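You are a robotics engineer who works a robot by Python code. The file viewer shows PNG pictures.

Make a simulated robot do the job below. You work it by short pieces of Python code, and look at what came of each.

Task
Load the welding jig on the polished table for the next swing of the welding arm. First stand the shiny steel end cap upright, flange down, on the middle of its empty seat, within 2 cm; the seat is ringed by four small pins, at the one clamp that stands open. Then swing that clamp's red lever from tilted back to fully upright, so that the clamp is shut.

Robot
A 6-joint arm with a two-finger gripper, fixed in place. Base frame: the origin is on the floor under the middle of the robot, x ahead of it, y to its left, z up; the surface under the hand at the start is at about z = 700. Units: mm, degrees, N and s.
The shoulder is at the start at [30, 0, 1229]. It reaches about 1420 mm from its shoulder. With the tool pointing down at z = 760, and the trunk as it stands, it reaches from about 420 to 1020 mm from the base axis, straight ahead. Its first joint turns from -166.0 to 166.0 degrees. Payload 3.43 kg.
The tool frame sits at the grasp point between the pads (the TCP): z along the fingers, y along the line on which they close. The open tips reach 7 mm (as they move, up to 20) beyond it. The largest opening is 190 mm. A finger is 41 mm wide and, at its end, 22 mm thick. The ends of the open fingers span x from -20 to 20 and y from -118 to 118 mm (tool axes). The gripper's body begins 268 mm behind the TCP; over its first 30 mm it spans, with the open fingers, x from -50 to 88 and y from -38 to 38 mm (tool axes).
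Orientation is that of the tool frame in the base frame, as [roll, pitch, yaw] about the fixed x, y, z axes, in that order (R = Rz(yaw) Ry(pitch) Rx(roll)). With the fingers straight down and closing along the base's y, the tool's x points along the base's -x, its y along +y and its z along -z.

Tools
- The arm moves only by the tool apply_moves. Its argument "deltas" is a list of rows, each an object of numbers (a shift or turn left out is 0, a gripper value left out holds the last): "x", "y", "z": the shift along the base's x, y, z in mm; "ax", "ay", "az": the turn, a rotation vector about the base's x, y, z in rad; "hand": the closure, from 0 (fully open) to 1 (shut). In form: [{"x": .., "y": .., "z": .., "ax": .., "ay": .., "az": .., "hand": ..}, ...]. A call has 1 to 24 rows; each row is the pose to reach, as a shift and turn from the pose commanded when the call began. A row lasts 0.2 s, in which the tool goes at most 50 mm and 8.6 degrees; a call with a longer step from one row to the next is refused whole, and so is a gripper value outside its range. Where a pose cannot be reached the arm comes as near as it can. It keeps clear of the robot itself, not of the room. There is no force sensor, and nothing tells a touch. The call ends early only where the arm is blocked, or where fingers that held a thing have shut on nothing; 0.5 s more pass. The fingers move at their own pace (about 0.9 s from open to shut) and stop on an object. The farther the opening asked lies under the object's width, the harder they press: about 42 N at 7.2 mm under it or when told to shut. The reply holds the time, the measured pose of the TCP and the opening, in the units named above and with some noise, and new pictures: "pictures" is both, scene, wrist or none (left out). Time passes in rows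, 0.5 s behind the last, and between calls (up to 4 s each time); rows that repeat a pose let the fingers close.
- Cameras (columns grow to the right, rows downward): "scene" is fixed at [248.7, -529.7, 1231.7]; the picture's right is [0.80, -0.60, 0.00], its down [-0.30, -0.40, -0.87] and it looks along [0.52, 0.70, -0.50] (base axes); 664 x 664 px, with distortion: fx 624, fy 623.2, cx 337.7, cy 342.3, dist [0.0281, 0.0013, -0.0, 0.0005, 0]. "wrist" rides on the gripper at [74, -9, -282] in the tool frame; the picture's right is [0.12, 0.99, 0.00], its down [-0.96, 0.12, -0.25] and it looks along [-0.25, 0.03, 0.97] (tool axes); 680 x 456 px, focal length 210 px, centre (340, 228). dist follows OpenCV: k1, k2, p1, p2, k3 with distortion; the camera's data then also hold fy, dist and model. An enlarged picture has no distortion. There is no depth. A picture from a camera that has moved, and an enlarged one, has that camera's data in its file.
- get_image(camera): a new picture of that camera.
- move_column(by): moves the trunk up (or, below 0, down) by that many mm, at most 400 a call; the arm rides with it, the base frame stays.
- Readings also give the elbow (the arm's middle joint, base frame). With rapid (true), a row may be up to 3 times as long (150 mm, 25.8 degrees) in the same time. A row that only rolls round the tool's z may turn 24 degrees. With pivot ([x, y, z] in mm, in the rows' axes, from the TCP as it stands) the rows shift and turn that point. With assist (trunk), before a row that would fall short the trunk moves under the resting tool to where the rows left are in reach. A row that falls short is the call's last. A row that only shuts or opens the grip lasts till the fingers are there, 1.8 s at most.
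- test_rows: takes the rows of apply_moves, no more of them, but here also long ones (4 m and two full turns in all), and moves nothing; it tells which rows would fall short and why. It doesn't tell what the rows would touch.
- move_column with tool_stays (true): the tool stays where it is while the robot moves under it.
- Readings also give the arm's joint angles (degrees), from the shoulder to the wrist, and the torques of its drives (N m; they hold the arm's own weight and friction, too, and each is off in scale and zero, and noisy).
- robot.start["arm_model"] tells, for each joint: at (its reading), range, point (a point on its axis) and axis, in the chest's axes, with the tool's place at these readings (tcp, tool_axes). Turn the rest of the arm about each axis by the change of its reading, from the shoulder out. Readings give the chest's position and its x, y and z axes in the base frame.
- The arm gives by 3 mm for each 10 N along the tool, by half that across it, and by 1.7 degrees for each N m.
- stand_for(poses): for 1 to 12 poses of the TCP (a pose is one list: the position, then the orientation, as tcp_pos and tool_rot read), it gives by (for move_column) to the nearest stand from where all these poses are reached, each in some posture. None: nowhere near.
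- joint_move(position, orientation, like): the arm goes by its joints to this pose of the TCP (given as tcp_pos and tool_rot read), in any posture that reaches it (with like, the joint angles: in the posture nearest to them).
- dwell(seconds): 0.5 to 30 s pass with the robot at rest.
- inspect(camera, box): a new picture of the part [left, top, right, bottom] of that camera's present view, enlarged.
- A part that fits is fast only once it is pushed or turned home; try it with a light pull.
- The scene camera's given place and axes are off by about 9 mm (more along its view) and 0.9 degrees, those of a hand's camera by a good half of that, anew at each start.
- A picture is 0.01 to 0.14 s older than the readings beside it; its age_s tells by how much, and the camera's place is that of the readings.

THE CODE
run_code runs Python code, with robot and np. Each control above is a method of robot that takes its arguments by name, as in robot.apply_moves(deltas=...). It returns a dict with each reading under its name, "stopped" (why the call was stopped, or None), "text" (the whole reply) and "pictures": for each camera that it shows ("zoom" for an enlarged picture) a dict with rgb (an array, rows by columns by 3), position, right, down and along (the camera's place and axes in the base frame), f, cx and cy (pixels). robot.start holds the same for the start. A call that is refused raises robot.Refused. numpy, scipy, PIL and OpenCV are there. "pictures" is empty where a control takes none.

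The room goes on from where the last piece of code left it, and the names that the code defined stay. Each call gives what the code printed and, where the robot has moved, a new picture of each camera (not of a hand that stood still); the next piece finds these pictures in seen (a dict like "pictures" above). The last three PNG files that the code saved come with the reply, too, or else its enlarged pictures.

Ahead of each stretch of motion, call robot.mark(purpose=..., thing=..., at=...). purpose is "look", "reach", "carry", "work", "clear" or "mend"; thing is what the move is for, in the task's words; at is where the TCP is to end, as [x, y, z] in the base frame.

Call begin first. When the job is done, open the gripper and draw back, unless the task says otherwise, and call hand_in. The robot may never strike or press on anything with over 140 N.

Request:
begin()

```text
The code runs in /workdir/runs/start0.
t: 0.0
tcp_pos: [686.5, 269.3, 928.6]
tool_rot: [-179.9, -0.1, -179.9]
opening: 190.2
joint angles: [-22.2, 39.2, 0.0, 100.2, 0.0, 40.6, 22.2]
joint torques: [1.96, -43.86, 2.49, -7.47, 0.22, -0.4, -0.2]
elbow: [395.5, 151.5, 1640.0]
trunk travel left (down, up): [-206.0, 234.0]
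chest position: [0.7, -0.6, 1228.4]
chest axes: [[1.0, 0.0002, -0.0009], [-0.0002, 1.0, -0.0001], [0.0009, 0.0001, 1.0]]
at 0 s; pictures: scene, wrist
```

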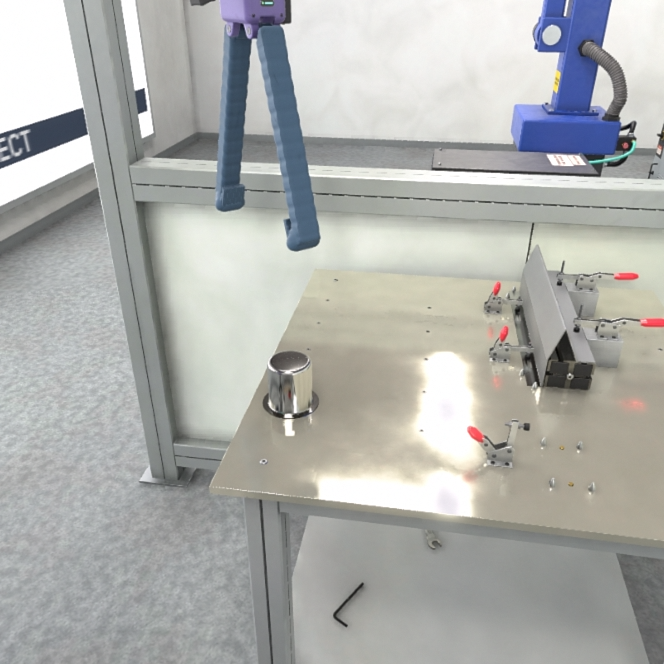

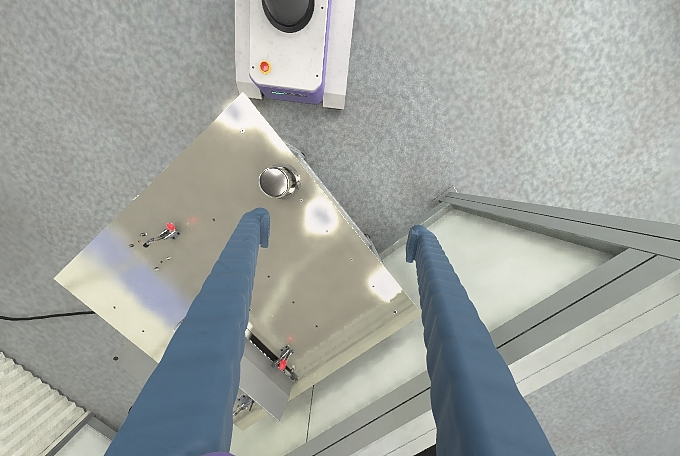

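```python
s=robot.start
for k,v in s.items():
    if k!='pictures': print(k,v)
for k,v in s['pictures'].items():
    print(k,{a:b for a,b in v.items() if a!='rgb'})
from PIL import Image
z1=robot.inspect(camera='scene',box=[450,390,610,550]); print(z1['text'])
z2=robot.inspect(camera='scene',box=[235,330,345,440])
z3=robot.inspect(camera='wrist',box=[110,195,200,285])
for i,z in enumerate([z1,z2,z3]):
    p=z['pictures']['zoom']; print({a:b for a,b in p.items() if a!='rgb'},p['rgb'].shape)
```

```text
stopped None
text t: 0.0
tcp_pos: [686.5, 269.3, 928.6]
tool_rot: [-179.9, -0.1, -179.9]
opening: 190.2
joint angles: [-22.2, 39.2, 0.0, 100.2, 0.0, 40.6, 22.2]
joint torques: [1.96, -43.86, 2.49, -7.47, 0.22, -0.4, -0.2]
elbow: [395.5, 151.5, 1640.0]
trunk travel left (down, up): [-206.0, 234.0]
chest position: [0.7, -0.6, 1228.4]
chest axes: [[1.0, 0.0002, -0.0009], [-0.0002, 1.0, -0.0001], [0.0009, 0.0001, 1.0]]
t 0.0
tcp_pos [686.5, 269.3, 928.6]
tool_rot [-179.9, -0.1, -179.9]
opening 190.2
joint angles [-22.2, 39.2, 0.0, 100.2, 0.0, 40.6, 22.2]
joint torques [1.96, -43.86, 2.49, -7.47, 0.22, -0.4, -0.2]
elbow [395.5, 151.5, 1640.0]
trunk travel left (down, up) [-206.0, 234.0]
chest position [0.7, -0.6, 1228.4]
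chest axes [[1.0, 0.0002, -0.0009], [-0.0002, 1.0, -0.0001], [0.0009, 0.0001, 1.0]]
arm_model {'at': [-22.25, 39.21, 0.0, 100.23, 0.0, 40.56, 22.23], 'range': [[-164.0, 164.0], [-84.0, 118.0], [0.0, 0.0], [2.0, 147.0], [-164.0, 164.0], [-115.0, 115.0], [-172.0, 172.0]], 'point': [[29.1, -0.1, -176.5], [28.9, -0.1, 1.5], [128.8, 40.8, 134.1], [394.3, 149.5, 415.1], [508.8, 196.3, 339.9], [685.0, 268.3, 117.9], [685.0, 268.3, 47.9]], 'axis': [[0.0009, 0.0001, -1.0], [-0.3786, 0.9256, -0.0003], [0.0, 0.0, 0.0], [-0.3786, 0.9256, -0.0003], [0.6025, 0.2462, -0.7592], [-0.3787, 0.9255, -0.0003], [0.0009, 0.0, -1.0]], 'slides': [False, False, False, False, False, False, False], 'tcp': [685.3, 268.3, -297.1], 'tool_axes': [[-1.0, -0.0004, -0.0009], [-0.0004, 1.0, 0.0], [0.0009, 0.0, -1.0]]}
scene {'position': array([ 248.7, -529.7, 1231.7]), 'right': array([ 0.8023, -0.597 ,  0.    ]), 'down': array([-0.2974, -0.3997, -0.867 ]), 'along': array([ 0.5176,  0.6956, -0.4983]), 'f': 624.0, 'cx': 337.7, 'cy': 342.3, 'fy': 623.2, 'dist': array([ 0.0281,  0.0013, -0.    ,  0.0005,  0.    ]), 'model': 'radial', 'age_s': 0.052}
wrist {'position': array([ 613.1,  260.1, 1209.2]), 'right': array([-1.176e-01,  9.930e-01, -4.000e-04]), 'down': array([0.9626, 0.1141, 0.2458]), 'along': array([ 0.2441,  0.0286, -0.9693]), 'f': 210.3, 'cx': 340.0, 'cy': 228.0, 'age_s': 0.031}
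4.16 times; it has an f, cx and cy of its own
{'position': array([ 248.7, -529.7, 1231.7]), 'right': array([ 0.8023, -0.597 ,  0.    ]), 'down': array([-0.2974, -0.3997, -0.867 ]), 'along': array([ 0.5176,  0.6956, -0.4983]), 'f': 2596.1, 'cx': -463.5, 'cy': -197.8, 'age_s': 0.052} (664, 664, 3)
{'position': array([ 248.7, -529.7, 1231.7]), 'right': array([ 0.8023, -0.597 ,  0.    ]), 'down': array([-0.2974, -0.3997, -0.867 ]), 'along': array([ 0.5176,  0.6956, -0.4983]), 'f': 3763.1, 'cx': 619.2, 'cy': 74.4, 'age_s': 0.052} (664, 664, 3)
{'position': array([ 613.1,  260.1, 1209.2]), 'right': array([-1.176e-01,  9.930e-01, -4.000e-04]), 'down': array([0.9626, 0.1141, 0.2458]), 'along': array([ 0.2441,  0.0286, -0.9693]), 'f': 1065.6, 'cx': 1277.3, 'cy': 167.2, 'age_s': 0.031} (456, 680, 3)
at 0 s; pictures: 002_zoom.png, 003_zoom.png, 004_zoom.png
```

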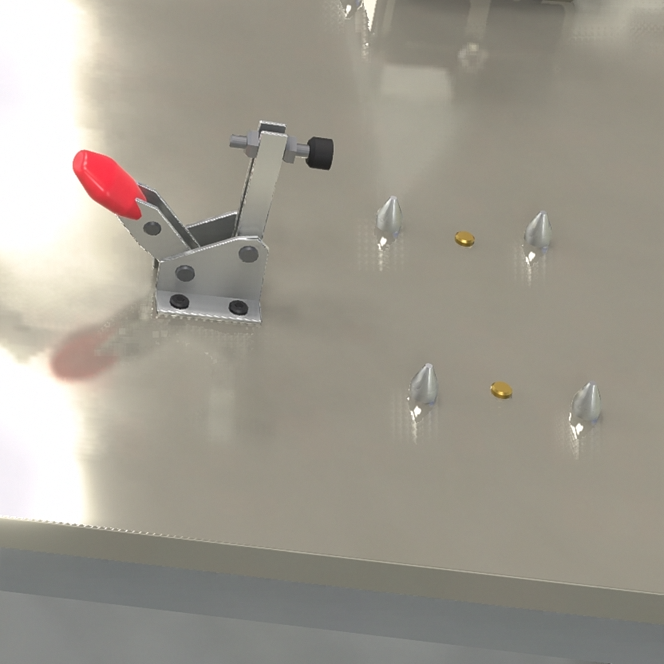

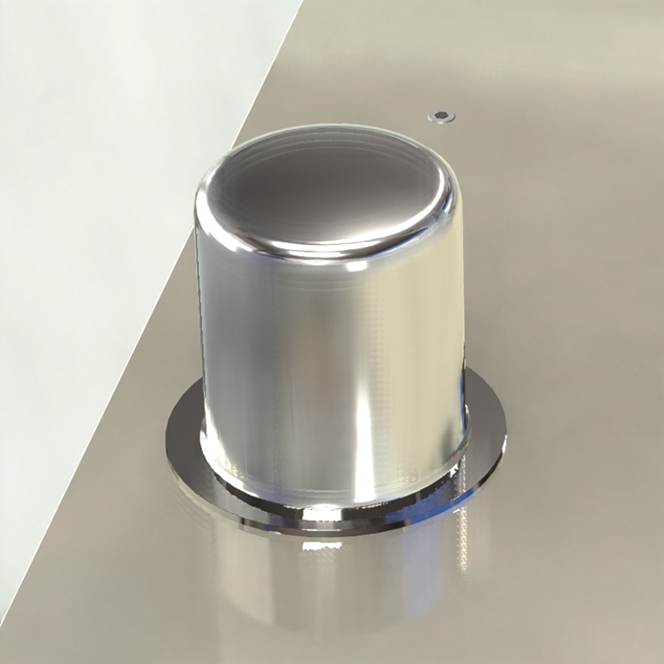

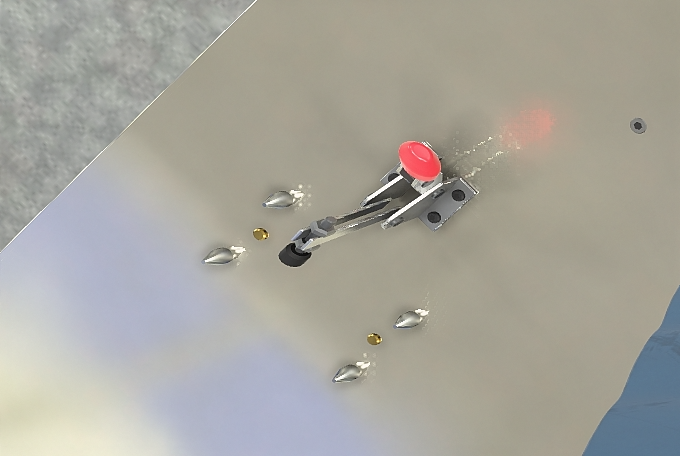

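```python
def ray(p,u,v):
    import cv2
    if 'dist' in p:
        K=np.array([[p['f'],0,p['cx']],[0,p['fy'],p['cy']],[0,0,1]])
        x,y=cv2.undistortPoints(np.array([[[u,v]]],float),K,np.array(p['dist']))[0,0]
    else:
        x=(u-p['cx'])/p['f'];y=(v-p['cy'])/p['f']
    d=p['right']*x+p['down']*y+p['along']
    return np.array(p['position'],float),d/np.linalg.norm(d)
def onz(p,u,v,z):
    o,d=ray(p,u,v); return o+d*(z-o[2])/d[2]
def tri(*rs):
    A=np.zeros((3,3));b=np.zeros(3)
    for o,d in rs:
        M=np.eye(3)-np.outer(d,d);A+=M;b+=M@o
    x=np.linalg.solve(A,b)
    return x,[round(float(np.linalg.norm(np.cross(x-o,d))),1) for o,d in rs]
def proj(p,X):
    d=np.array(X)-p['position'];z=d@p['along']
    return np.array([p['cx']+p['f']*(d@p['right'])/z,p['cy']+p['f']*(d@p['down'])/z]).T
np.set_printoptions(precision=1,suppress=True)
S1=z1['pictures']['zoom'];S2=z2['pictures']['zoom'];W1=z3['pictures']['zoom']
pairs={'brassA':((464,239),(374,339)),'brassB':((501,390),(260,233)),
'pin1tip':((393,196),(395,324)),'pin2tip':((544,211),(333,379)),'pin3tip':((430,363),(263,204)),'pin4tip':((592,383),(204,261)),
'screw1':((179,301),(458,195)),'screw2':((238,307),(434,217)),'rubber':((320,153),(294,255)),'red':((85,160),(418,158))}
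for k,(a,b) in pairs.items():
    print(k,tri(ray(S1,*a),ray(W1,*b)),onz(S1,*a,700),onz(W1,*b,700))
z4=robot.inspect(camera='wrist',box=[240,150,320,210])
z5=robot.inspect(camera='scene',box=[460,400,545,485])
z6=robot.inspect(camera='scene',box=[470,230,664,424])
```

```text
brassA (array([ 887.8, -180.5,  690.4]), [3.7, 3.7]) [ 871.2 -187.1  700. ] [ 886.5 -175.4  700. ]
brassB (array([ 835.2, -231.7,  691.8]), [3.5, 3.5]) [ 821.5 -236.3  700. ] [ 835.1 -227.   700. ]
pin1tip (array([ 873.3, -160.6,  701.4]), [2.7, 2.7]) [ 871.  -159.9  700. ] [ 876.8 -163.9  700. ]
pin2tip (array([ 907.3, -194.3,  701.3]), [3.4, 3.4]) [ 903.8 -193.9  700. ] [ 911.8 -198.5  700. ]
pin3tip (array([ 815.3, -218.2,  703. ]), [3.0, 3.0]) [ 814.4 -216.5  700. ] [ 819.5 -223.8  700. ]
pin4tip (array([ 848.9, -251.4,  701.8]), [3.7, 3.7]) [ 845.7 -250.5  700. ] [ 853.5 -256.8  700. ]
screw1 (array([ 804.7, -138. ,  679.3]), [6.5, 6.5]) [ 775.7 -153.   700. ] [ 803.3 -127.1  700. ]
screw2 (array([ 818.1, -151.1,  679.2]), [6.6, 6.6]) [ 788.1 -165.7  700. ] [ 816.3 -139.8  700. ]
rubber (array([ 820.6, -165.5,  746.5]), [3.2, 3.2]) [ 870.3 -131.1  700. ] [ 844.9 -211.3  700. ]
red (array([ 772.1, -115.6,  734.7]), [2.7, 2.7]) [804.8 -87.  700. ] [ 786.5 -145.3  700. ]
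at 0 s; pictures: 005_zoom.png, 006_zoom.png, 007_zoom.png
```

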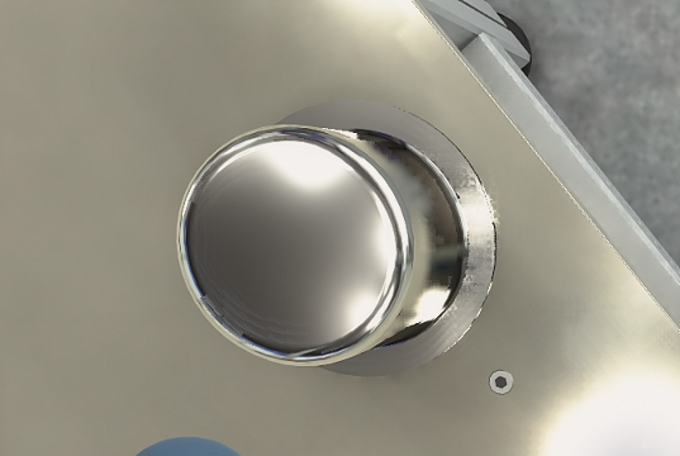

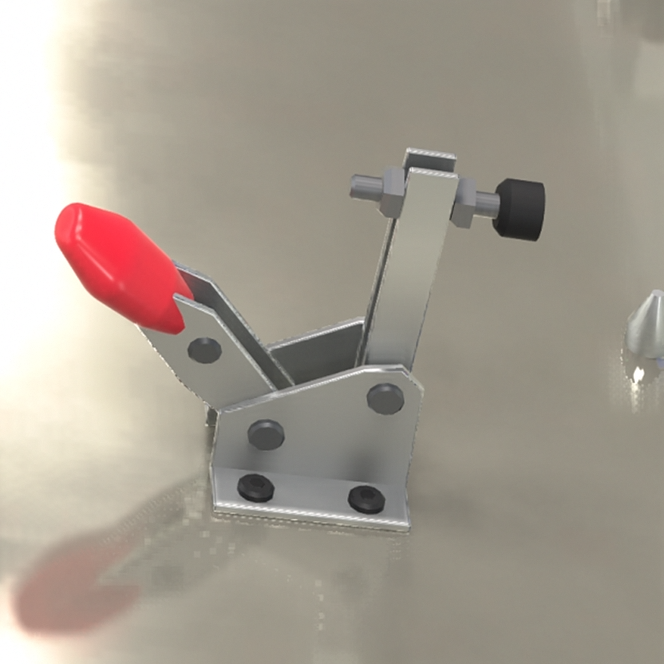

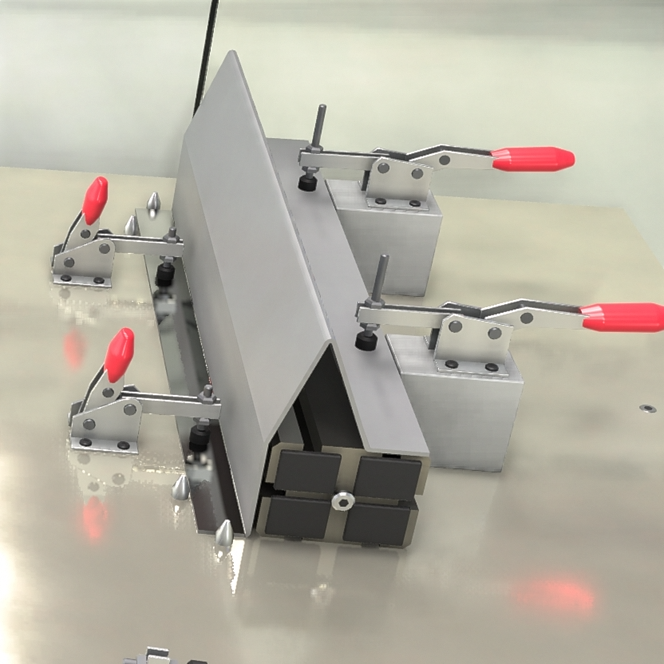

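```python
import cv2
SC=robot.start['pictures']['scene'];WR=robot.start['pictures']['wrist']
W2=z4['pictures']['zoom'];S3=z5['pictures']['zoom'];S4=z6['pictures']['zoom']
cands=[(263,461),(335,280),(326,300),(319,323),(308,349),(429,307),(428,331),(426,359),(423,392),(421,430),(659,349),(210,487),(316,269)]
def zoomat(cam,u,v,k=6):
    w,h=(664,664) if cam=='scene' else (680,456)
    bw,bh=w/k,h/k
    l=min(max(u-bw/2,0),w-bw);t=min(max(v-bh/2,0),h-bh)
    return robot.inspect(camera=cam,box=[float(l),float(t),float(l+bw),float(t+bh)])['pictures']['zoom']
def crop(p,uv,r=60,s=1):
    im=cv2.copyMakeBorder(p['rgb'],r*4,r*4,r*4,r*4,cv2.BORDER_CONSTANT)
    u,v=int(round(uv[0])),int(round(uv[1]))
    return im[v+3*r:v+5*r,u+3*r:u+5*r].copy(),(u-r,v-r)
tiles=[];store=[]
for i,c in enumerate(cands):
    X=onz(SC,*c,690);uv=proj(WR,X)
    ps=zoomat('scene',*c);pw=zoomat('wrist',*uv)
    a,oa=crop(ps,proj(ps,X));b,ob=crop(pw,proj(pw,X))
    store.append((ps,pw,oa,ob))
    cv2.putText(a,str(i),(2,14),0,0.5,(255,0,0),1)
    tiles.append(np.vstack([a,b]));print(i,X,uv,oa,ob)
tiles.append(np.zeros_like(tiles[0]))
Image.fromarray(np.vstack([np.hstack(tiles[:7]),np.hstack(tiles[7:14])])).resize((1680,960),Image.LANCZOS).save('t.png')
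f1=zoomat('scene',268,215,5);Image.fromarray(f1['rgb']).save('f1.png')
f2=zoomat('wrist',338,235,3);Image.fromarray(f2['rgb']).save('f2.png')
```

```text
0 [546.9  34.7 690. ] [245.5 133. ] (272, 272) (280, 168)
1 [964.4 441.6 690. ] [389.2 309.8] (272, 272) (280, 168)
2 [893.1 375.  690. ] [369.8 284.7] (272, 272) (280, 168)
3 [826.4 304.3 690. ] [347.2 259.3] (272, 272) (280, 168)
4 [756.9 238.3 690. ] [325.  231.2] (272, 272) (280, 168)
5 [1034.6  231.1  690. ] [312.9 323.5] (272, 272) (280, 168)
6 [966.  162.3 690. ] [290.4 300. ] (272, 272) (280, 168)
7 [895.9  94.  690. ] [266.6 274.6] (273, 272) (280, 168)
8 [824.9  26.2 690. ] [241.4 247. ] (272, 272) (280, 168)
9 [757.7 -40.7 690. ] [214.8 219. ] (272, 272) (280, 168)
10 [1235.1 -117.3  690. ] [193.9 367.7] (570, 272) (280, 168)
11 [469.5  32.  690. ] [244.6  95. ] (272, 272) (280, 168)
12 [965.8 513.6 690. ] [414.2 312.9] (272, 272) (280, 168)
at 0 s; pictures: t.png, f1.png, f2.png
```

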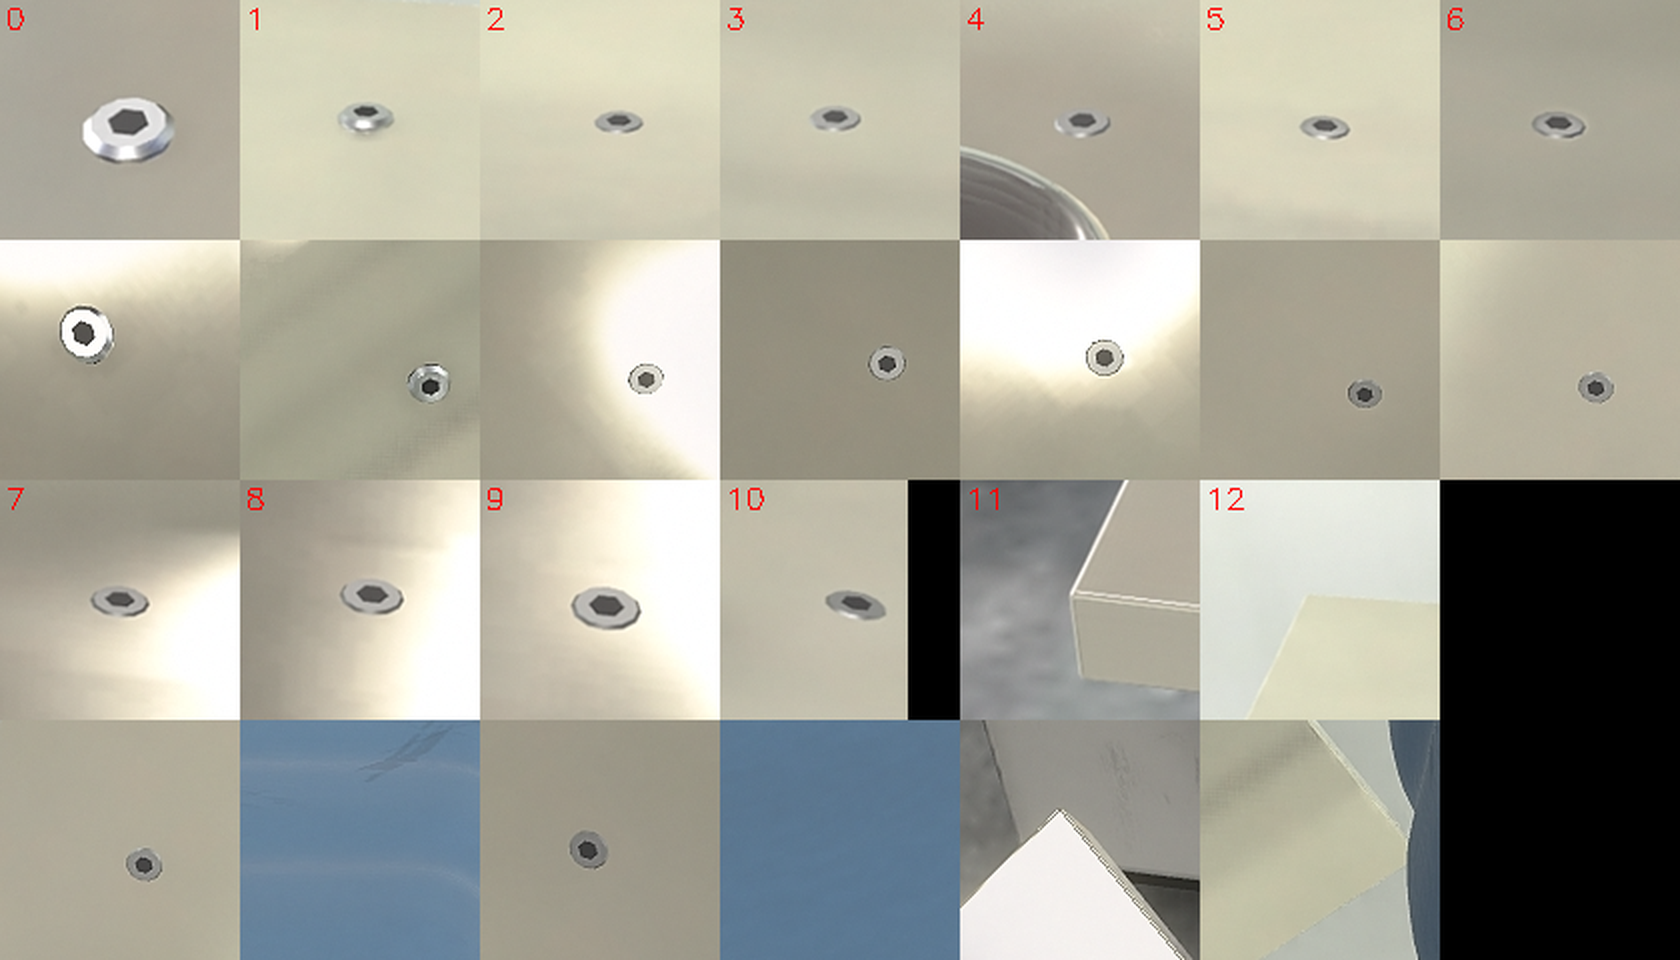

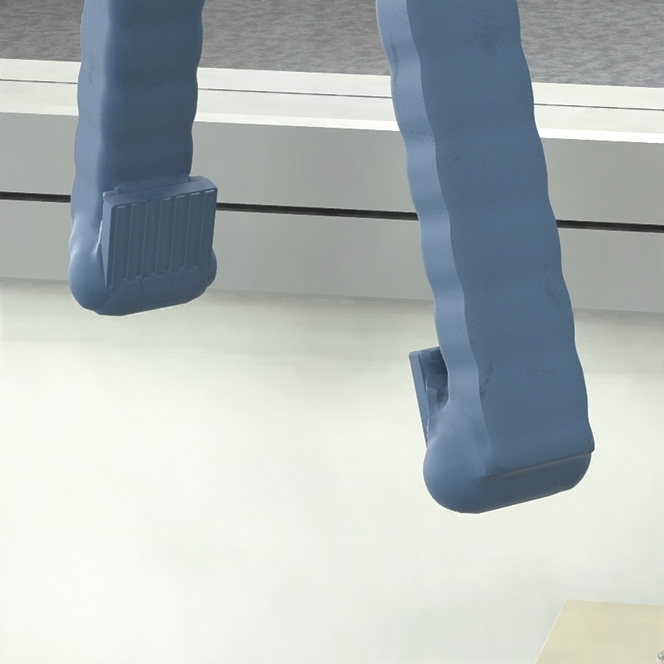

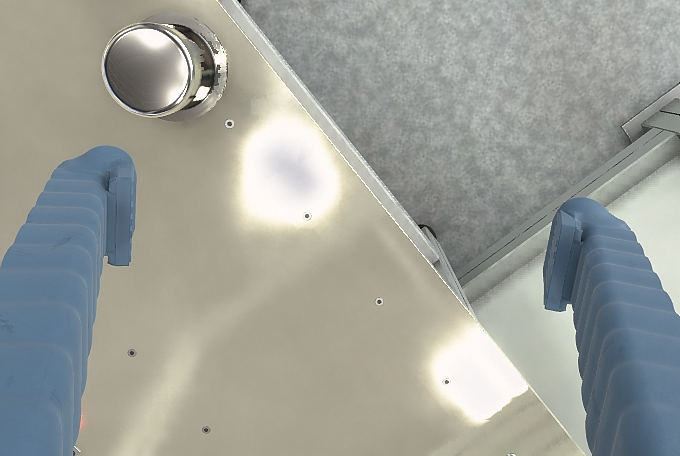

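```python
from scipy.spatial.transform import Rotation as Rot
from scipy.optimize import least_squares
OBS=[]  # (name, cam, viewid, pos, R(cols right,down,along), x,y, sigma)
def orth(p):
    R=np.array([p['right'],p['down'],p['along']]).T;U,_,V=np.linalg.svd(R);return U@V
def add(name,cam,vid,p,u,v,sig=1.0):
    OBS.append((name,cam,vid,np.array(p['position'],float),orth(p),(u-p['cx'])/p['f'],(v-p['cy'])/p['f'],sig/p['f']))
def darkc(p,u,v,r=7):
    g=p['rgb'].astype(float).mean(2)
    for it in range(3):
        U,V=int(round(u)),int(round(v));sub=g[V-r:V+r+1,U-r:U+r+1]
        c=sub[r-1:r+2,r-1:r+2].mean();hi=np.percentile(sub,85);m=(sub<(c+hi)/2).astype(np.uint8)
        n,l=cv2.connectedComponents(m);yy,xx=np.nonzero(l==l[r,r]);u=U-r+xx.mean();v=V-r+yy.mean()
    return u,v
ms={0:((128,121),(83,333)),1:((366,111),(430,386)),2:((618,120),(646,379)),3:((835,117),(887,363)),4:((1082,120),(1104,357)),5:((1324,125),(1365,394)),6:((1558,122),(1596,387)),7:((120,599),(144,865)),9:((606,605),(588,850)),11:((1072,593),(1060,811))}
for i,(a,b) in ms.items():
    ps,pw,oa,ob=store[i];cx=(i%7)*240;cy=(i//7)*480
    ua=(a[0]-cx)/2-.25+oa[0],(a[1]-cy)/2-.25+oa[1];ub=(b[0]-cx)/2-.25+ob[0],(b[1]-cy-240)/2-.25+ob[1]
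    add(f's{i}','scene',0,ps,*ua,1 if i!=11 else 3);add(f's{i}','wrist',0,pw,*ub,0.7 if i!=11 else 2)
for k in ['brassA','brassB','pin1tip','pin2tip','pin3tip','pin4tip']:
    a,b=pairs[k];add(k,'scene',0,S1,*a,1 if 'brass' in k else 2.5);add(k,'wrist',0,W1,*b,1 if 'brass' in k else 2.5)
def solve(extra=None,verbose=True):
    global CAL,PT
    names=sorted({o[0] for o in OBS});vids=sorted({o[2] for o in OBS if o[1]=='wrist'})
    X0=[]
    for n in names:
        rs=[(o[3],(lambda d:d/np.linalg.norm(d))(o[4]@[o[5],o[6],1])) for o in OBS if o[0]==n]
        X0.append(tri(*rs)[0] if len(rs)>1 else rs[0][0]+rs[0][1]*(695-rs[0][0][2])/rs[0][1][2])
    nv=len(vids)
    def unpack(q):
        return {'scene':q[:6],'wrist':q[6:12],'zs':q[12],'v':{v:q[13+6*i:19+6*i] for i,v in enumerate(vids)}},dict(zip(names,q[13+6*nv:].reshape(-1,3)))
    def res(q):
        C,P=unpack(q);r=[]
        for n,cam,vid,pos,R,x,y,s in OBS:
            c=C[cam]+(C['v'][vid] if cam=='wrist' else 0)
            d=(R@Rot.from_rotvec(np.radians(c[3:])).as_matrix()).T@(P[n]-pos-R@c[:3])
            r+=[(d[0]/d[2]-x)/s,(d[1]/d[2]-y)/s]
        r+=list(C['scene']/[5,5,8,.55,.55,.55])+list(C['wrist']/[3,3,4,.3,.3,.3])
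        for v in vids: r+=list(C['v'][v]/[.4,.4,.4,.07,.07,.07])
        for n in names:
            if n in ('s2','s3','s4','s5','s6','s7','s8','s9','s4b'): r.append((P[n][2]-C['zs'])/0.2)
        r.append((C['zs']-701)/10)
        if extra: r+=extra(C,P)
        return np.array(r)
    q0=np.concatenate([np.zeros(12),[695],np.zeros(6*nv),np.ravel(X0)])
    sol=least_squares(res,q0,loss='soft_l1',f_scale=2,x_scale='jac')
    CAL,PT=unpack(sol.x);sd=np.sqrt(np.diag(np.linalg.pinv(sol.jac.T@sol.jac)));Cs,Ps=unpack(sd)
    if verbose:
        with np.printoptions(precision=2):
            print('cost',sol.cost,'scene',CAL['scene'],'wrist',CAL['wrist'],'+-',Cs['wrist'],'zs',CAL['zs'],Cs['zs'])
        for n in names: print(n,PT[n],Ps[n])
        r=sol.fun[:2*len(OBS)].reshape(-1,2)
        print([(o[0],o[1],o[2],np.round(x,1).tolist()) for o,x in zip(OBS,r) if np.abs(x).max()>2.5])
def cor(p,cam,vid=None):
    c=CAL[cam]+(CAL['v'].get(vid,0) if cam=='wrist' else 0);R=orth(p);q=dict(p)
    q['position']=p['position']+R@c[:3];R2=R@Rot.from_rotvec(np.radians(c[3:])).as_matrix()
    q['right'],q['down'],q['along']=R2.T;return q
solve()
```

```text
cost 2.881177046520598 scene [-0.25 -2.04 -2.44  0.4  -0.45 -0.66] wrist [-0.11 -0.15  1.22  0.16  0.04  0.21] +- [2.91 2.83 3.39 0.19 0.22 0.23] zs 699.9246099611576 4.726818915142704
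brassA [ 881.6 -173.   700.3] [4.2 4.4 4.8]
brassB [ 830.6 -224.1  700.6] [4.  4.6 4.8]
pin1tip [ 867.7 -153.2  711.2] [4.2 4.4 4.8]
pin2tip [ 901.  -186.5  711.3] [4.4 4.6 4.8]
pin3tip [ 811.2 -210.9  711.5] [4.  4.5 4.8]
pin4tip [ 844.2 -243.7  710.6] [4.2 4.8 4.9]
s0 [542.3  33.9 700.9] [3.1 3.1 4.7]
s1 [959.2 453.3 701.4] [5.2 5.1 4.9]
s11 [465.4  33.9 698.7] [3.3 3.2 4.7]
s2 [889.  382.8 699.9] [4.5 4.4 4.7]
s3 [819.9 313.2 699.9] [4.  3.9 4.7]
s4 [750.8 243.7 699.9] [3.6 3.5 4.7]
s5 [1030.9  242.2  699.9] [5.3 4.1 4.7]
s6 [961.6 172.5 699.9] [4.7 3.8 4.7]
s7 [892.6 102.9 699.9] [4.2 3.6 4.7]
s9 [754.3 -36.2 699.9] [3.5 3.6 4.7]
[]
at 0 s; pictures: none, as the robot has not moved
```

```python
S2c=cor(S2,'scene');W2c=cor(W2,'wrist',0)
def circ(c,r,z,n=360):
    t=np.linspace(0,2*np.pi,n);return np.c_[c[0]+r*np.cos(t),c[1]+r*np.sin(t),np.full(n,z)]
def fitc(P):
    P=np.array(P)[:,:2];s=least_squares(lambda q:np.linalg.norm(P-q[:2],axis=1)-q[2],[*P.mean(0),40]);return s.x,np.abs(s.fun).max()
print(fitc([onz(S2c,*u,702) for u in [(166,438),(507,435),(336,529),(198,380),(468,367),(200,490),(476,487)]]))
print(fitc([onz(W2c,*u,702) for u in [(497,235),(365,100),(365,377),(280,121),(460,143),(465,327)]]))
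def overlay(p,curves,name,s=1.5):
    im=cv2.resize(p['rgb'],None,fx=s,fy=s,interpolation=cv2.INTER_CUBIC)
    for c in curves:
        for u,v in np.atleast_2d(proj(p,c)):
            cv2.circle(im,(int((u+.5)*s*16-8),int((v+.5)*s*16-8)),16,(0,255,0),-1,cv2.LINE_AA,4)
    Image.fromarray(im).save(name)
c=fitc([onz(W2c,*u,702) for u in [(497,235),(365,100),(365,377),(280,121),(460,143),(465,327)]])[0]
cv=[circ(c,c[2],702,60),circ(c,32,706,60),circ(c,32,766,60),circ(c,26,772,60)]
overlay(S2c,cv,'a.png');overlay(W2c,cv,'b.png')
```

```text
(array([643. , 127. ,  41.8]), np.float64(0.7785207160157412))
(array([642.4, 128.9,  41.8]), np.float64(1.0972374171062))
at 0 s; pictures: a.png, b.png
```

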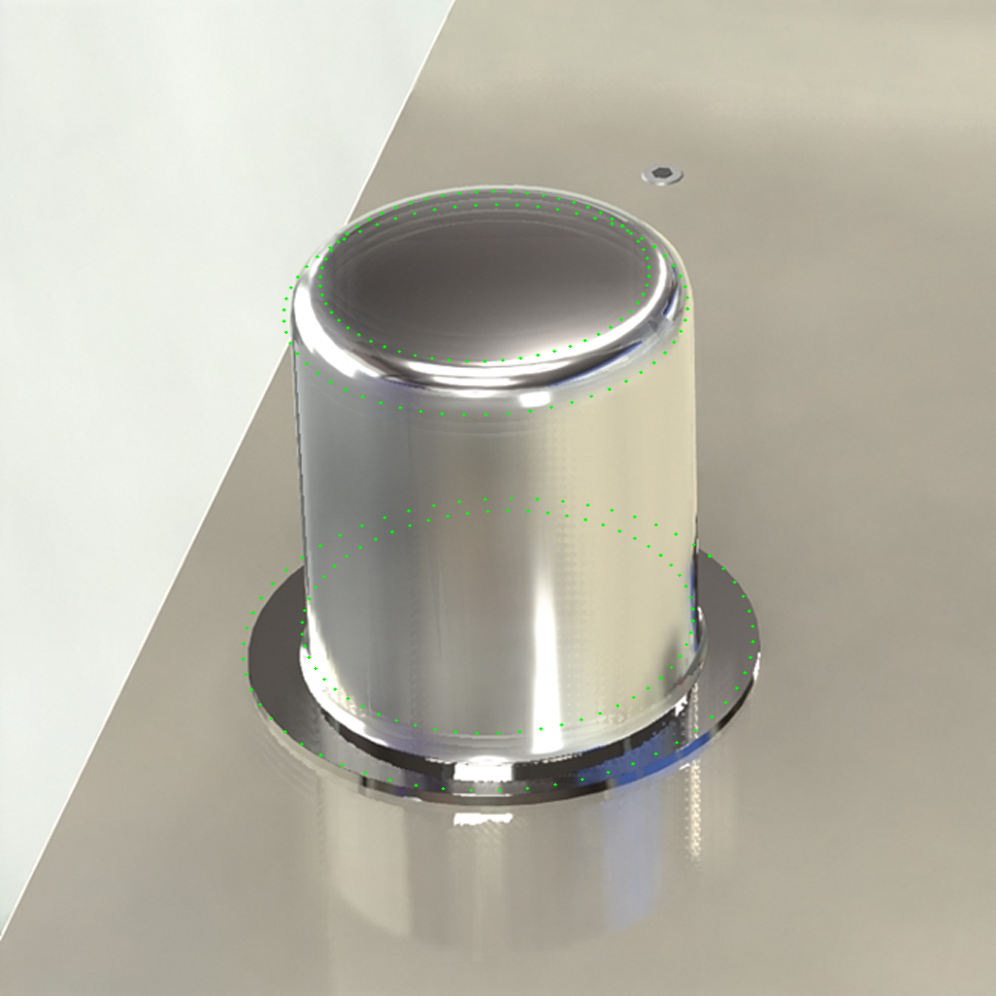

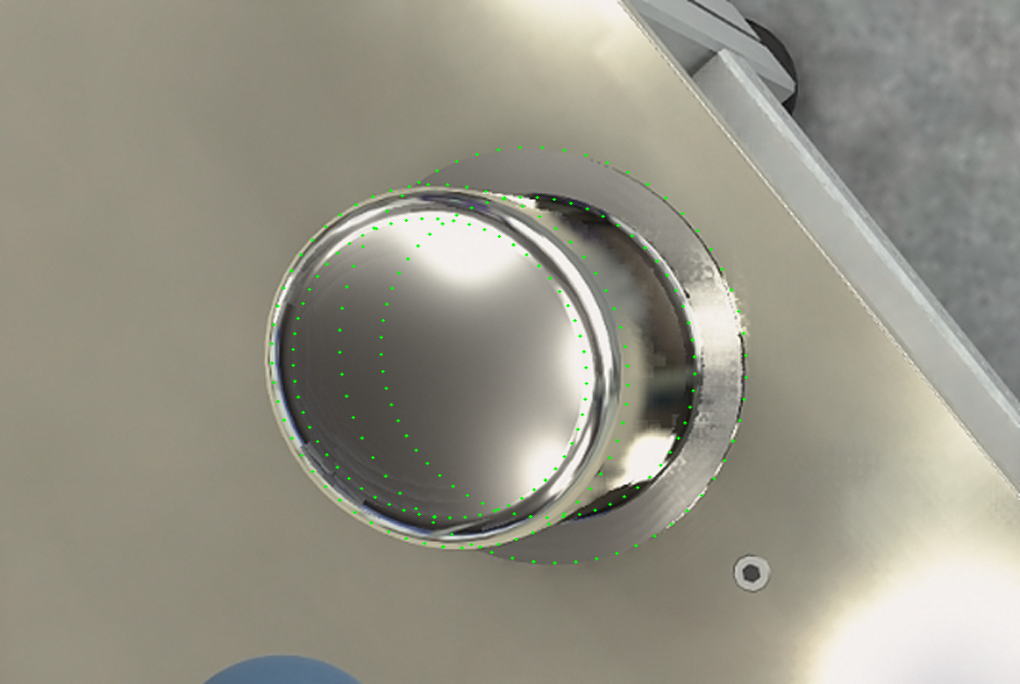

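```python
CMD=np.array(robot.start['tcp_pos'],float)
def ease(n): 
    t=np.arange(1,n+1)/n;return t*t*(3-2*t)
def rows_from(P,rv=None,hand=None):
    out=[]
    for i,p in enumerate(P):
        d=np.array(p)-CMD;r={'x':float(d[0]),'y':float(d[1]),'z':float(d[2])}
        if rv is not None: r.update(ax=float(rv[i][0]),ay=float(rv[i][1]),az=float(rv[i][2]))
        if hand is not None: r['hand']=float(hand[i])
        out.append(r)
    return out
def go(P,rv=None,hand=None):
    global CMD,last
    last=robot.apply_moves(deltas=rows_from(P,rv,hand));CMD=np.array(P[-1],float);print(last['text'],'\nstopped:',last['stopped'],'cmd',CMD);return last
tgt=np.array([643,128,815.]);e=ease(9)
P=[np.r_[CMD[:2]+(tgt[:2]-CMD[:2])*(1-(1-a)**1.4),CMD[2]+(tgt[2]-CMD[2])*a**1.3] for a in e]
rv=[[0,0,np.radians(-44.8)*a] for a in e]
print(robot.test_rows(deltas=rows_from([tgt,[643,128,745],[750,-30,860],[856,-198,850],[856,-198,745],[740,-90,760]],[rv[-1]]*6))['text'])
robot.mark(purpose='reach',thing='steel end cap',at=[643,128,748])
r=go(P,rv,[0.37*a for a in e])
```

```text
every row is in reach
t: 2.9
tcp_pos: [642.4, 128.9, 816.3]
tool_rot: [-180.0, -0.1, 135.4]
opening: 119.6
joint angles: [-11.7, 43.0, 0.0, 114.9, 0.3, 22.0, 56.2]
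joint torques: [3.84, -42.64, 2.27, -3.32, 0.2, -0.21, -0.35]
elbow: [445.1, 85.2, 1614.3]
joints allow a turn about the tool's z of: [110.0, -230.0]
trunk travel left (down, up): [-206.0, 234.0]
chest position: [0.6, -0.5, 1228.4]
chest axes: [[1.0, 0.0002, -0.0008], [-0.0002, 1.0, -0.0001], [0.0008, 0.0001, 1.0]] 
stopped: None cmd [643. 128. 815.]
at 3 s; pictures: scene, wrist
```

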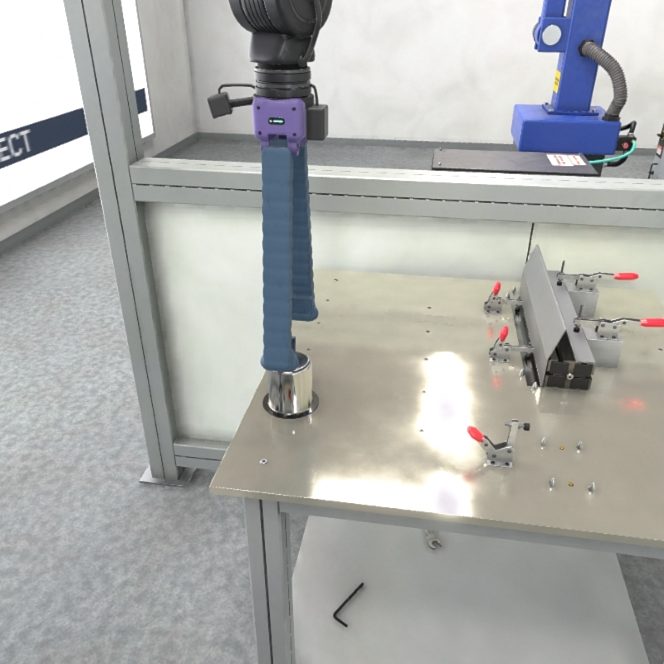

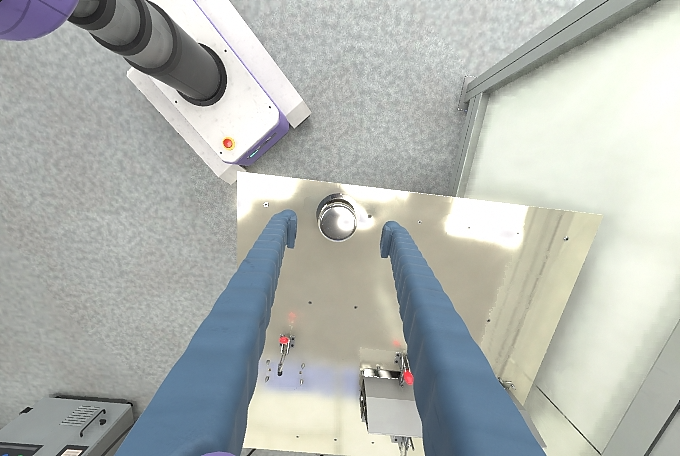

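```python
VIEW={}
def gather(vid,names,cam='wrist',fn='t.png',r=40,sc=3):
    base=cor(robot.get_image(camera=cam)['pictures'][cam],cam);tiles=[];VIEW[(cam,vid)]={}
    for n in names:
        uv=proj(base,PT[n])
        if not(0<uv[0]<680 and 0<uv[1]<(456 if cam=='wrist' else 664)): continue
        p=zoomat(cam,*uv);a,o=crop(p,proj(cor(p,cam),PT[n]),r)
        i=len(tiles);VIEW[(cam,vid)][n]=(p,o,((i%6)*2*r*sc,(i//6)*2*r*sc),sc)
        a=cv2.resize(a,None,fx=sc,fy=sc,interpolation=cv2.INTER_CUBIC);cv2.putText(a,n,(2,14),0,0.5,(255,0,0),1);tiles.append(a)
    while len(tiles)%6: tiles.append(np.zeros_like(tiles[0]))
    Image.fromarray(np.vstack([np.hstack(tiles[i:i+6]) for i in range(0,len(tiles),6)])).save(fn)
def pick(vid,d,cam='wrist'):
    for n,uv in d.items():
        p,o,t,sc=VIEW[(cam,vid)][n]
        add(n,cam,vid,p,(uv[0]-t[0]+.5)/sc-.5+o[0],(uv[1]-t[1]+.5)/sc-.5+o[1],uv[2] if len(uv)>2 else 0.7)
gather(1,list(PT))
W3=zoomat('wrist',338,225,4.5);Image.fromarray(W3['rgb']).save('a.png')
W4=zoomat('wrist',285,358,6);Image.fromarray(W4['rgb']).resize((1360,912),Image.LANCZOS).save('b.png')
```

```text
at 3 s; pictures: t.png, a.png, b.png
```

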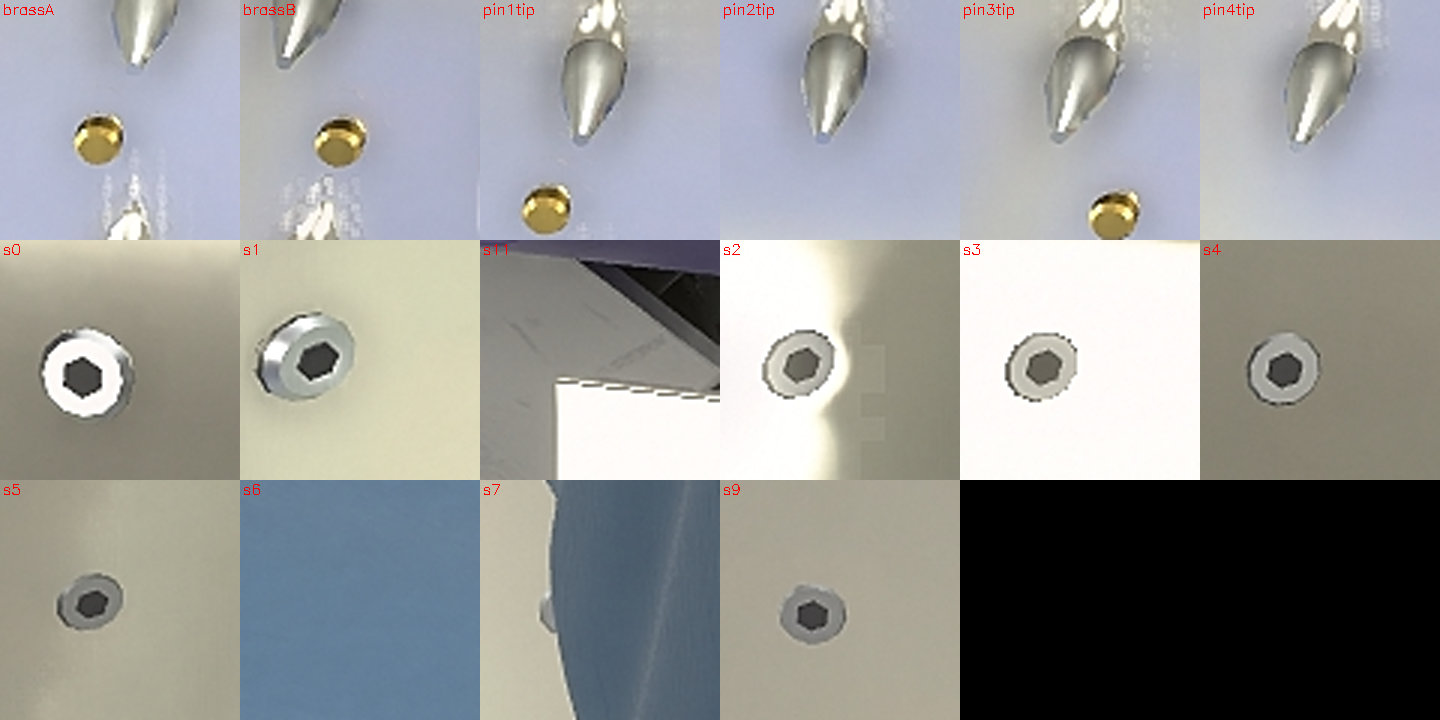

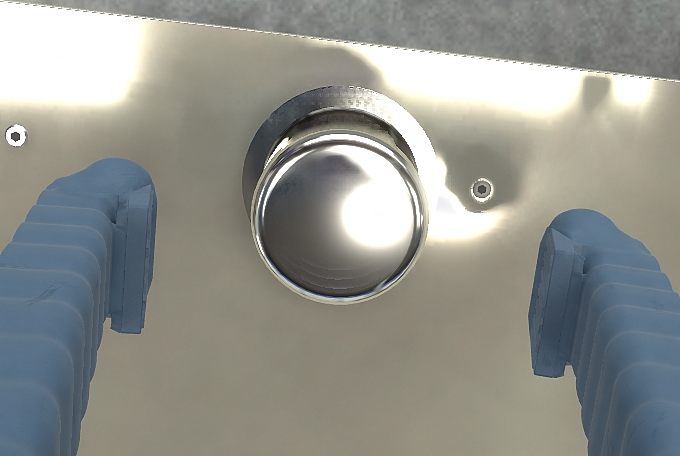

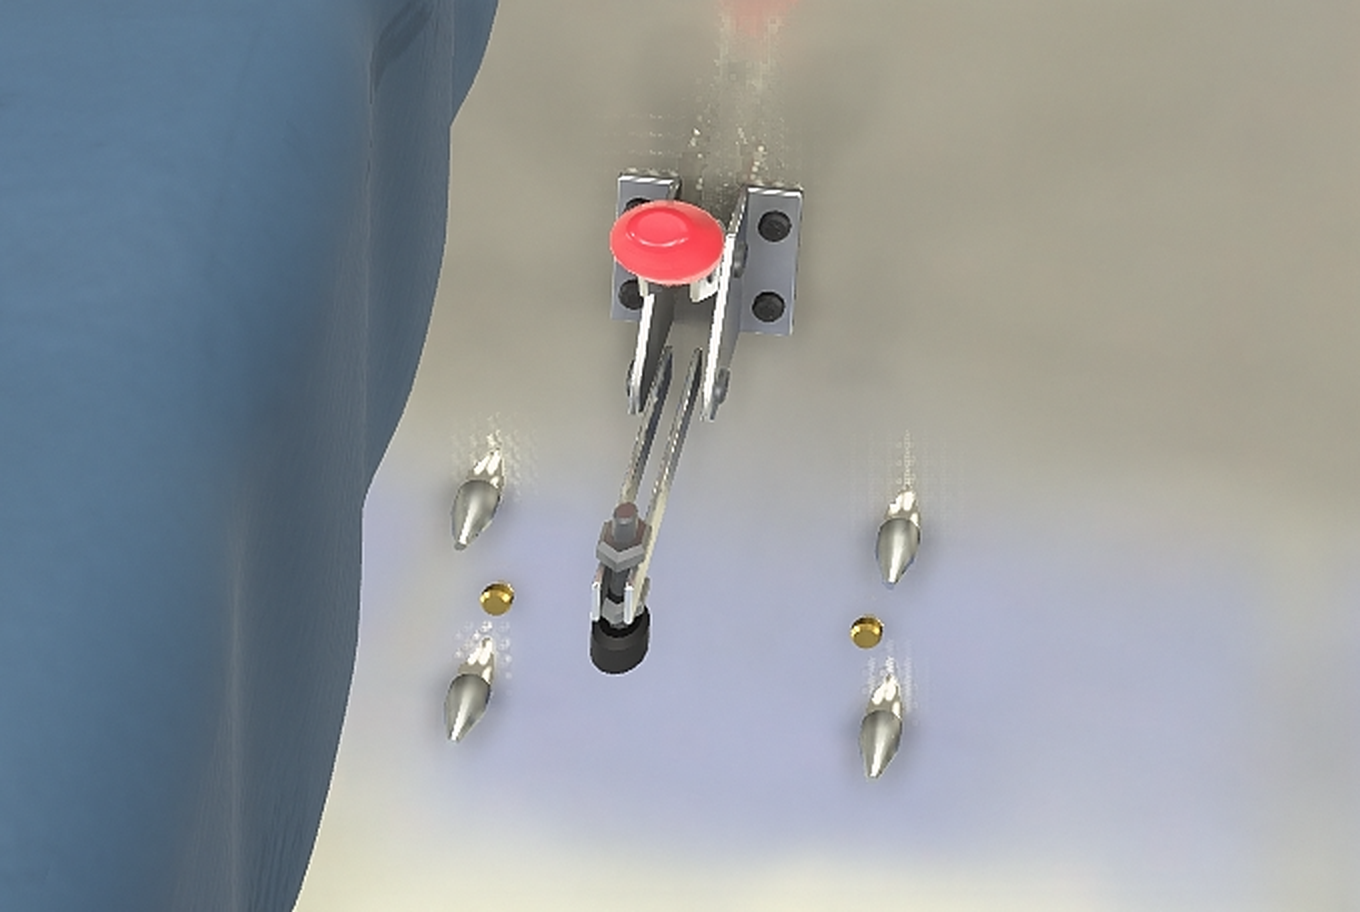

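```python
print([ (n,v[0]['position'].tolist()) for n,v in list(VIEW[('wrist',1)].items())[:4]])
pick(1,{'brassA':(98,141,1),'brassB':(340,143,1),'pin1tip':(581,140,1),'pin2tip':(822,137,1),'pin3tip':(1058,137,1),'pin4tip':(1297,146,1),'s0':(82,377),'s1':(318,361),'s11':(556,381,2),'s2':(801,365),'s3':(1044,367),'s4':(1285,370),'s5':(92,604),'s9':(812,615)})
solve()
zt=CAL['zs']-1
S2c=cor(S2,'scene');W2c=cor(W2,'wrist',0);W3c=cor(W3,'wrist',1)
print(fitc([onz(S2c,*u,zt+2.5) for u in [(166,438),(507,435),(336,529),(198,380),(468,367),(200,490),(476,487)]]))
print(fitc([onz(W2c,*u,zt+2) for u in [(497,235),(365,100),(365,377),(280,121),(460,143),(465,327)]]))
c=fitc([onz(S2c,*u,zt+2.5) for u in [(166,438),(507,435),(336,529),(198,380),(468,367),(200,490),(476,487)]])[0]
cv=[circ(c,c[2],zt+2.5,60),circ(c,32,zt+67,60)]
overlay(W3c,cv,'b.png',2)
```

```text
[('brassA', [584.8, 172.9, 1098.2]), ('brassB', [584.8, 172.9, 1098.2]), ('pin1tip', [584.8, 172.9, 1098.2]), ('pin2tip', [584.8, 172.9, 1098.2])]
cost 6.75985675544329 scene [-1.95 -1.43 -3.11  0.39 -0.59 -0.7 ] wrist [-0.45 -3.33 -0.14  0.36  0.14  0.15] +- [1.24 1.54 3.04 0.13 0.13 0.22] zs 700.826367888712 3.7656994466115736
brassA [ 877.  -171.9  701.2] [2.9 3.4 3.7]
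brassB [ 826.4 -222.9  701.4] [2.8 3.5 3.7]
pin1tip [ 863.4 -152.   711.9] [2.9 3.3 3.8]
pin2tip [ 896.6 -185.   711.6] [3.1 3.5 3.8]
pin3tip [ 806.8 -209.6  711.8] [2.7 3.4 3.7]
pin4tip [ 840.  -242.5  711.6] [2.9 3.7 3.7]
s0 [537.7  33.4 702.2] [1.4 1.8 3.8]
s1 [952.6 453.1 702.3] [3.1 2.6 3.8]
s11 [461.   33.  700.2] [1.5 1.8 3.8]
s2 [882.9 382.5 700.8] [2.7 2.2 3.8]
s3 [814.2 313.1 700.8] [2.3 1.9 3.8]
s4 [745.4 243.5 700.8] [1.9 1.6 3.8]
s5 [1024.5  242.6  700.8] [3.3 2.5 3.8]
s6 [955.7 173.  700.8] [3.  2.4 3.8]
s7 [887.2 103.4 700.8] [2.6 2.3 3.8]
s9 [749.5 -35.8 700.9] [2.1 2.4 3.8]
[]
(array([638.6, 127.6,  41.7]), np.float64(0.7914836791980804))
(array([637.6, 128.3,  41.9]), np.float64(1.0819197016446864))
at 3 s; pictures: b.png
```

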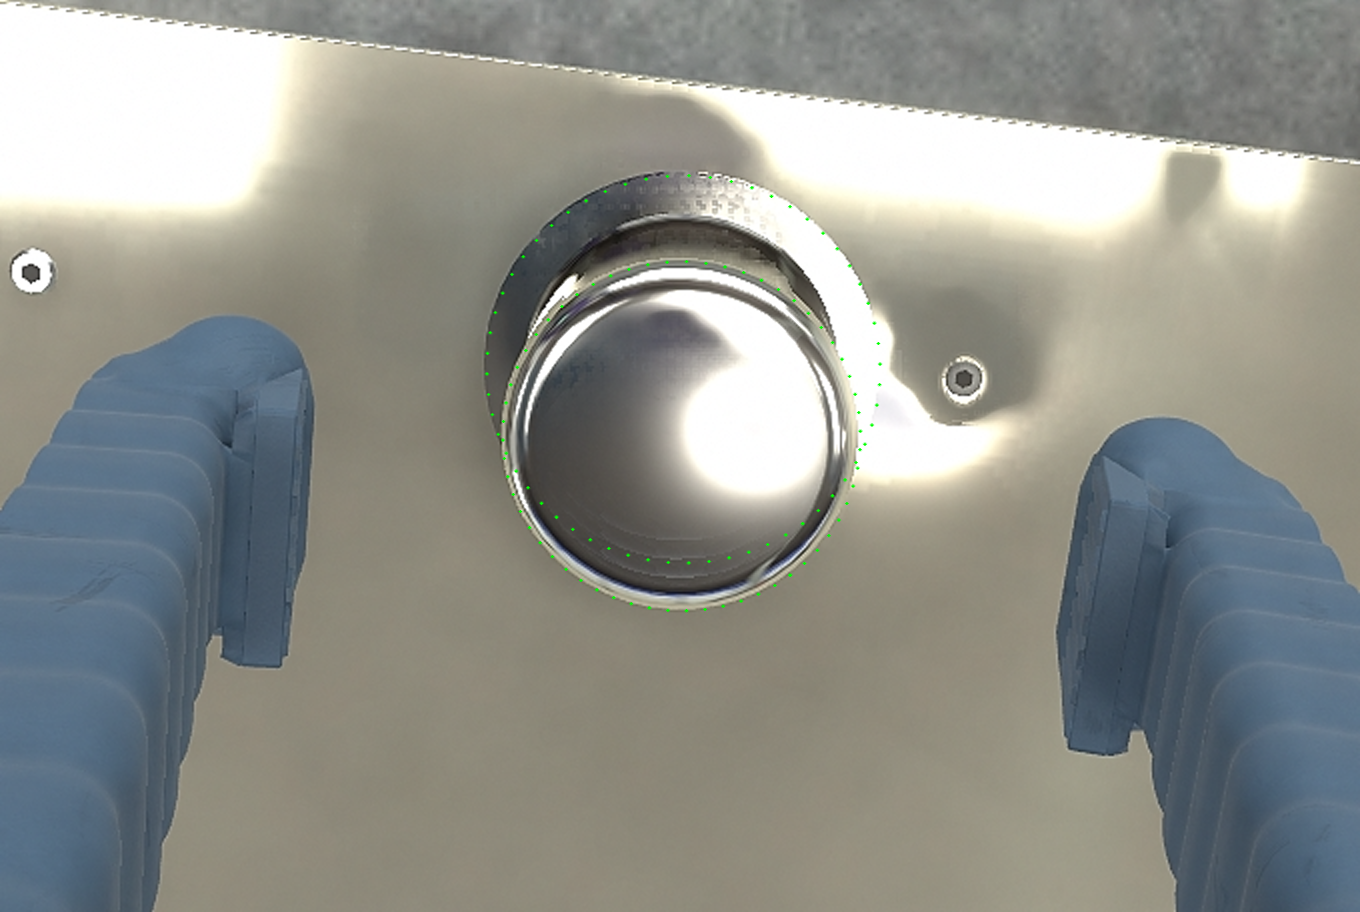

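```python
tgt=np.array([638.6,127.5,745.]);e=ease(5)
robot.mark(purpose='reach',thing='steel end cap',at=tgt.tolist())
P=[np.r_[CMD[:2]+(tgt[:2]-CMD[:2])*min(1,a*1.6),CMD[2]+(tgt[2]-CMD[2])*a] for a in e]
r=go(P+[tgt],None,[0.38,0.41,0.45,0.48,0.5,0.8])
S5=zoomat('scene',290,380,6);Image.fromarray(S5['rgb']).save('a.png')
W5=zoomat('wrist',338,228,5);Image.fromarray(W5['rgb']).save('b.png')
gather(2,list(PT))
```

```text
t: 4.9
tcp_pos: [638.4, 125.9, 743.6]
tool_rot: [-179.7, 0.0, 135.3]
opening: 64.1
joint angles: [-11.9, 49.6, 0.0, 114.9, -0.3, 15.6, 56.8]
joint torques: [1.9, -46.12, 2.43, -3.78, 0.34, -0.33, -0.04]
elbow: [482.0, 99.2, 1565.2]
joints allow a turn about the tool's z of: [110.0, -230.0]
trunk travel left (down, up): [-206.0, 234.0]
chest position: [0.8, -0.8, 1228.4]
chest axes: [[1.0, 0.0001, -0.001], [-0.0001, 1.0, 0.0], [0.001, 0.0, 1.0]] 
stopped: None cmd [638.6 127.5 745. ]
at 5 s; pictures: scene, wrist, a.png, b.png, t.png
```

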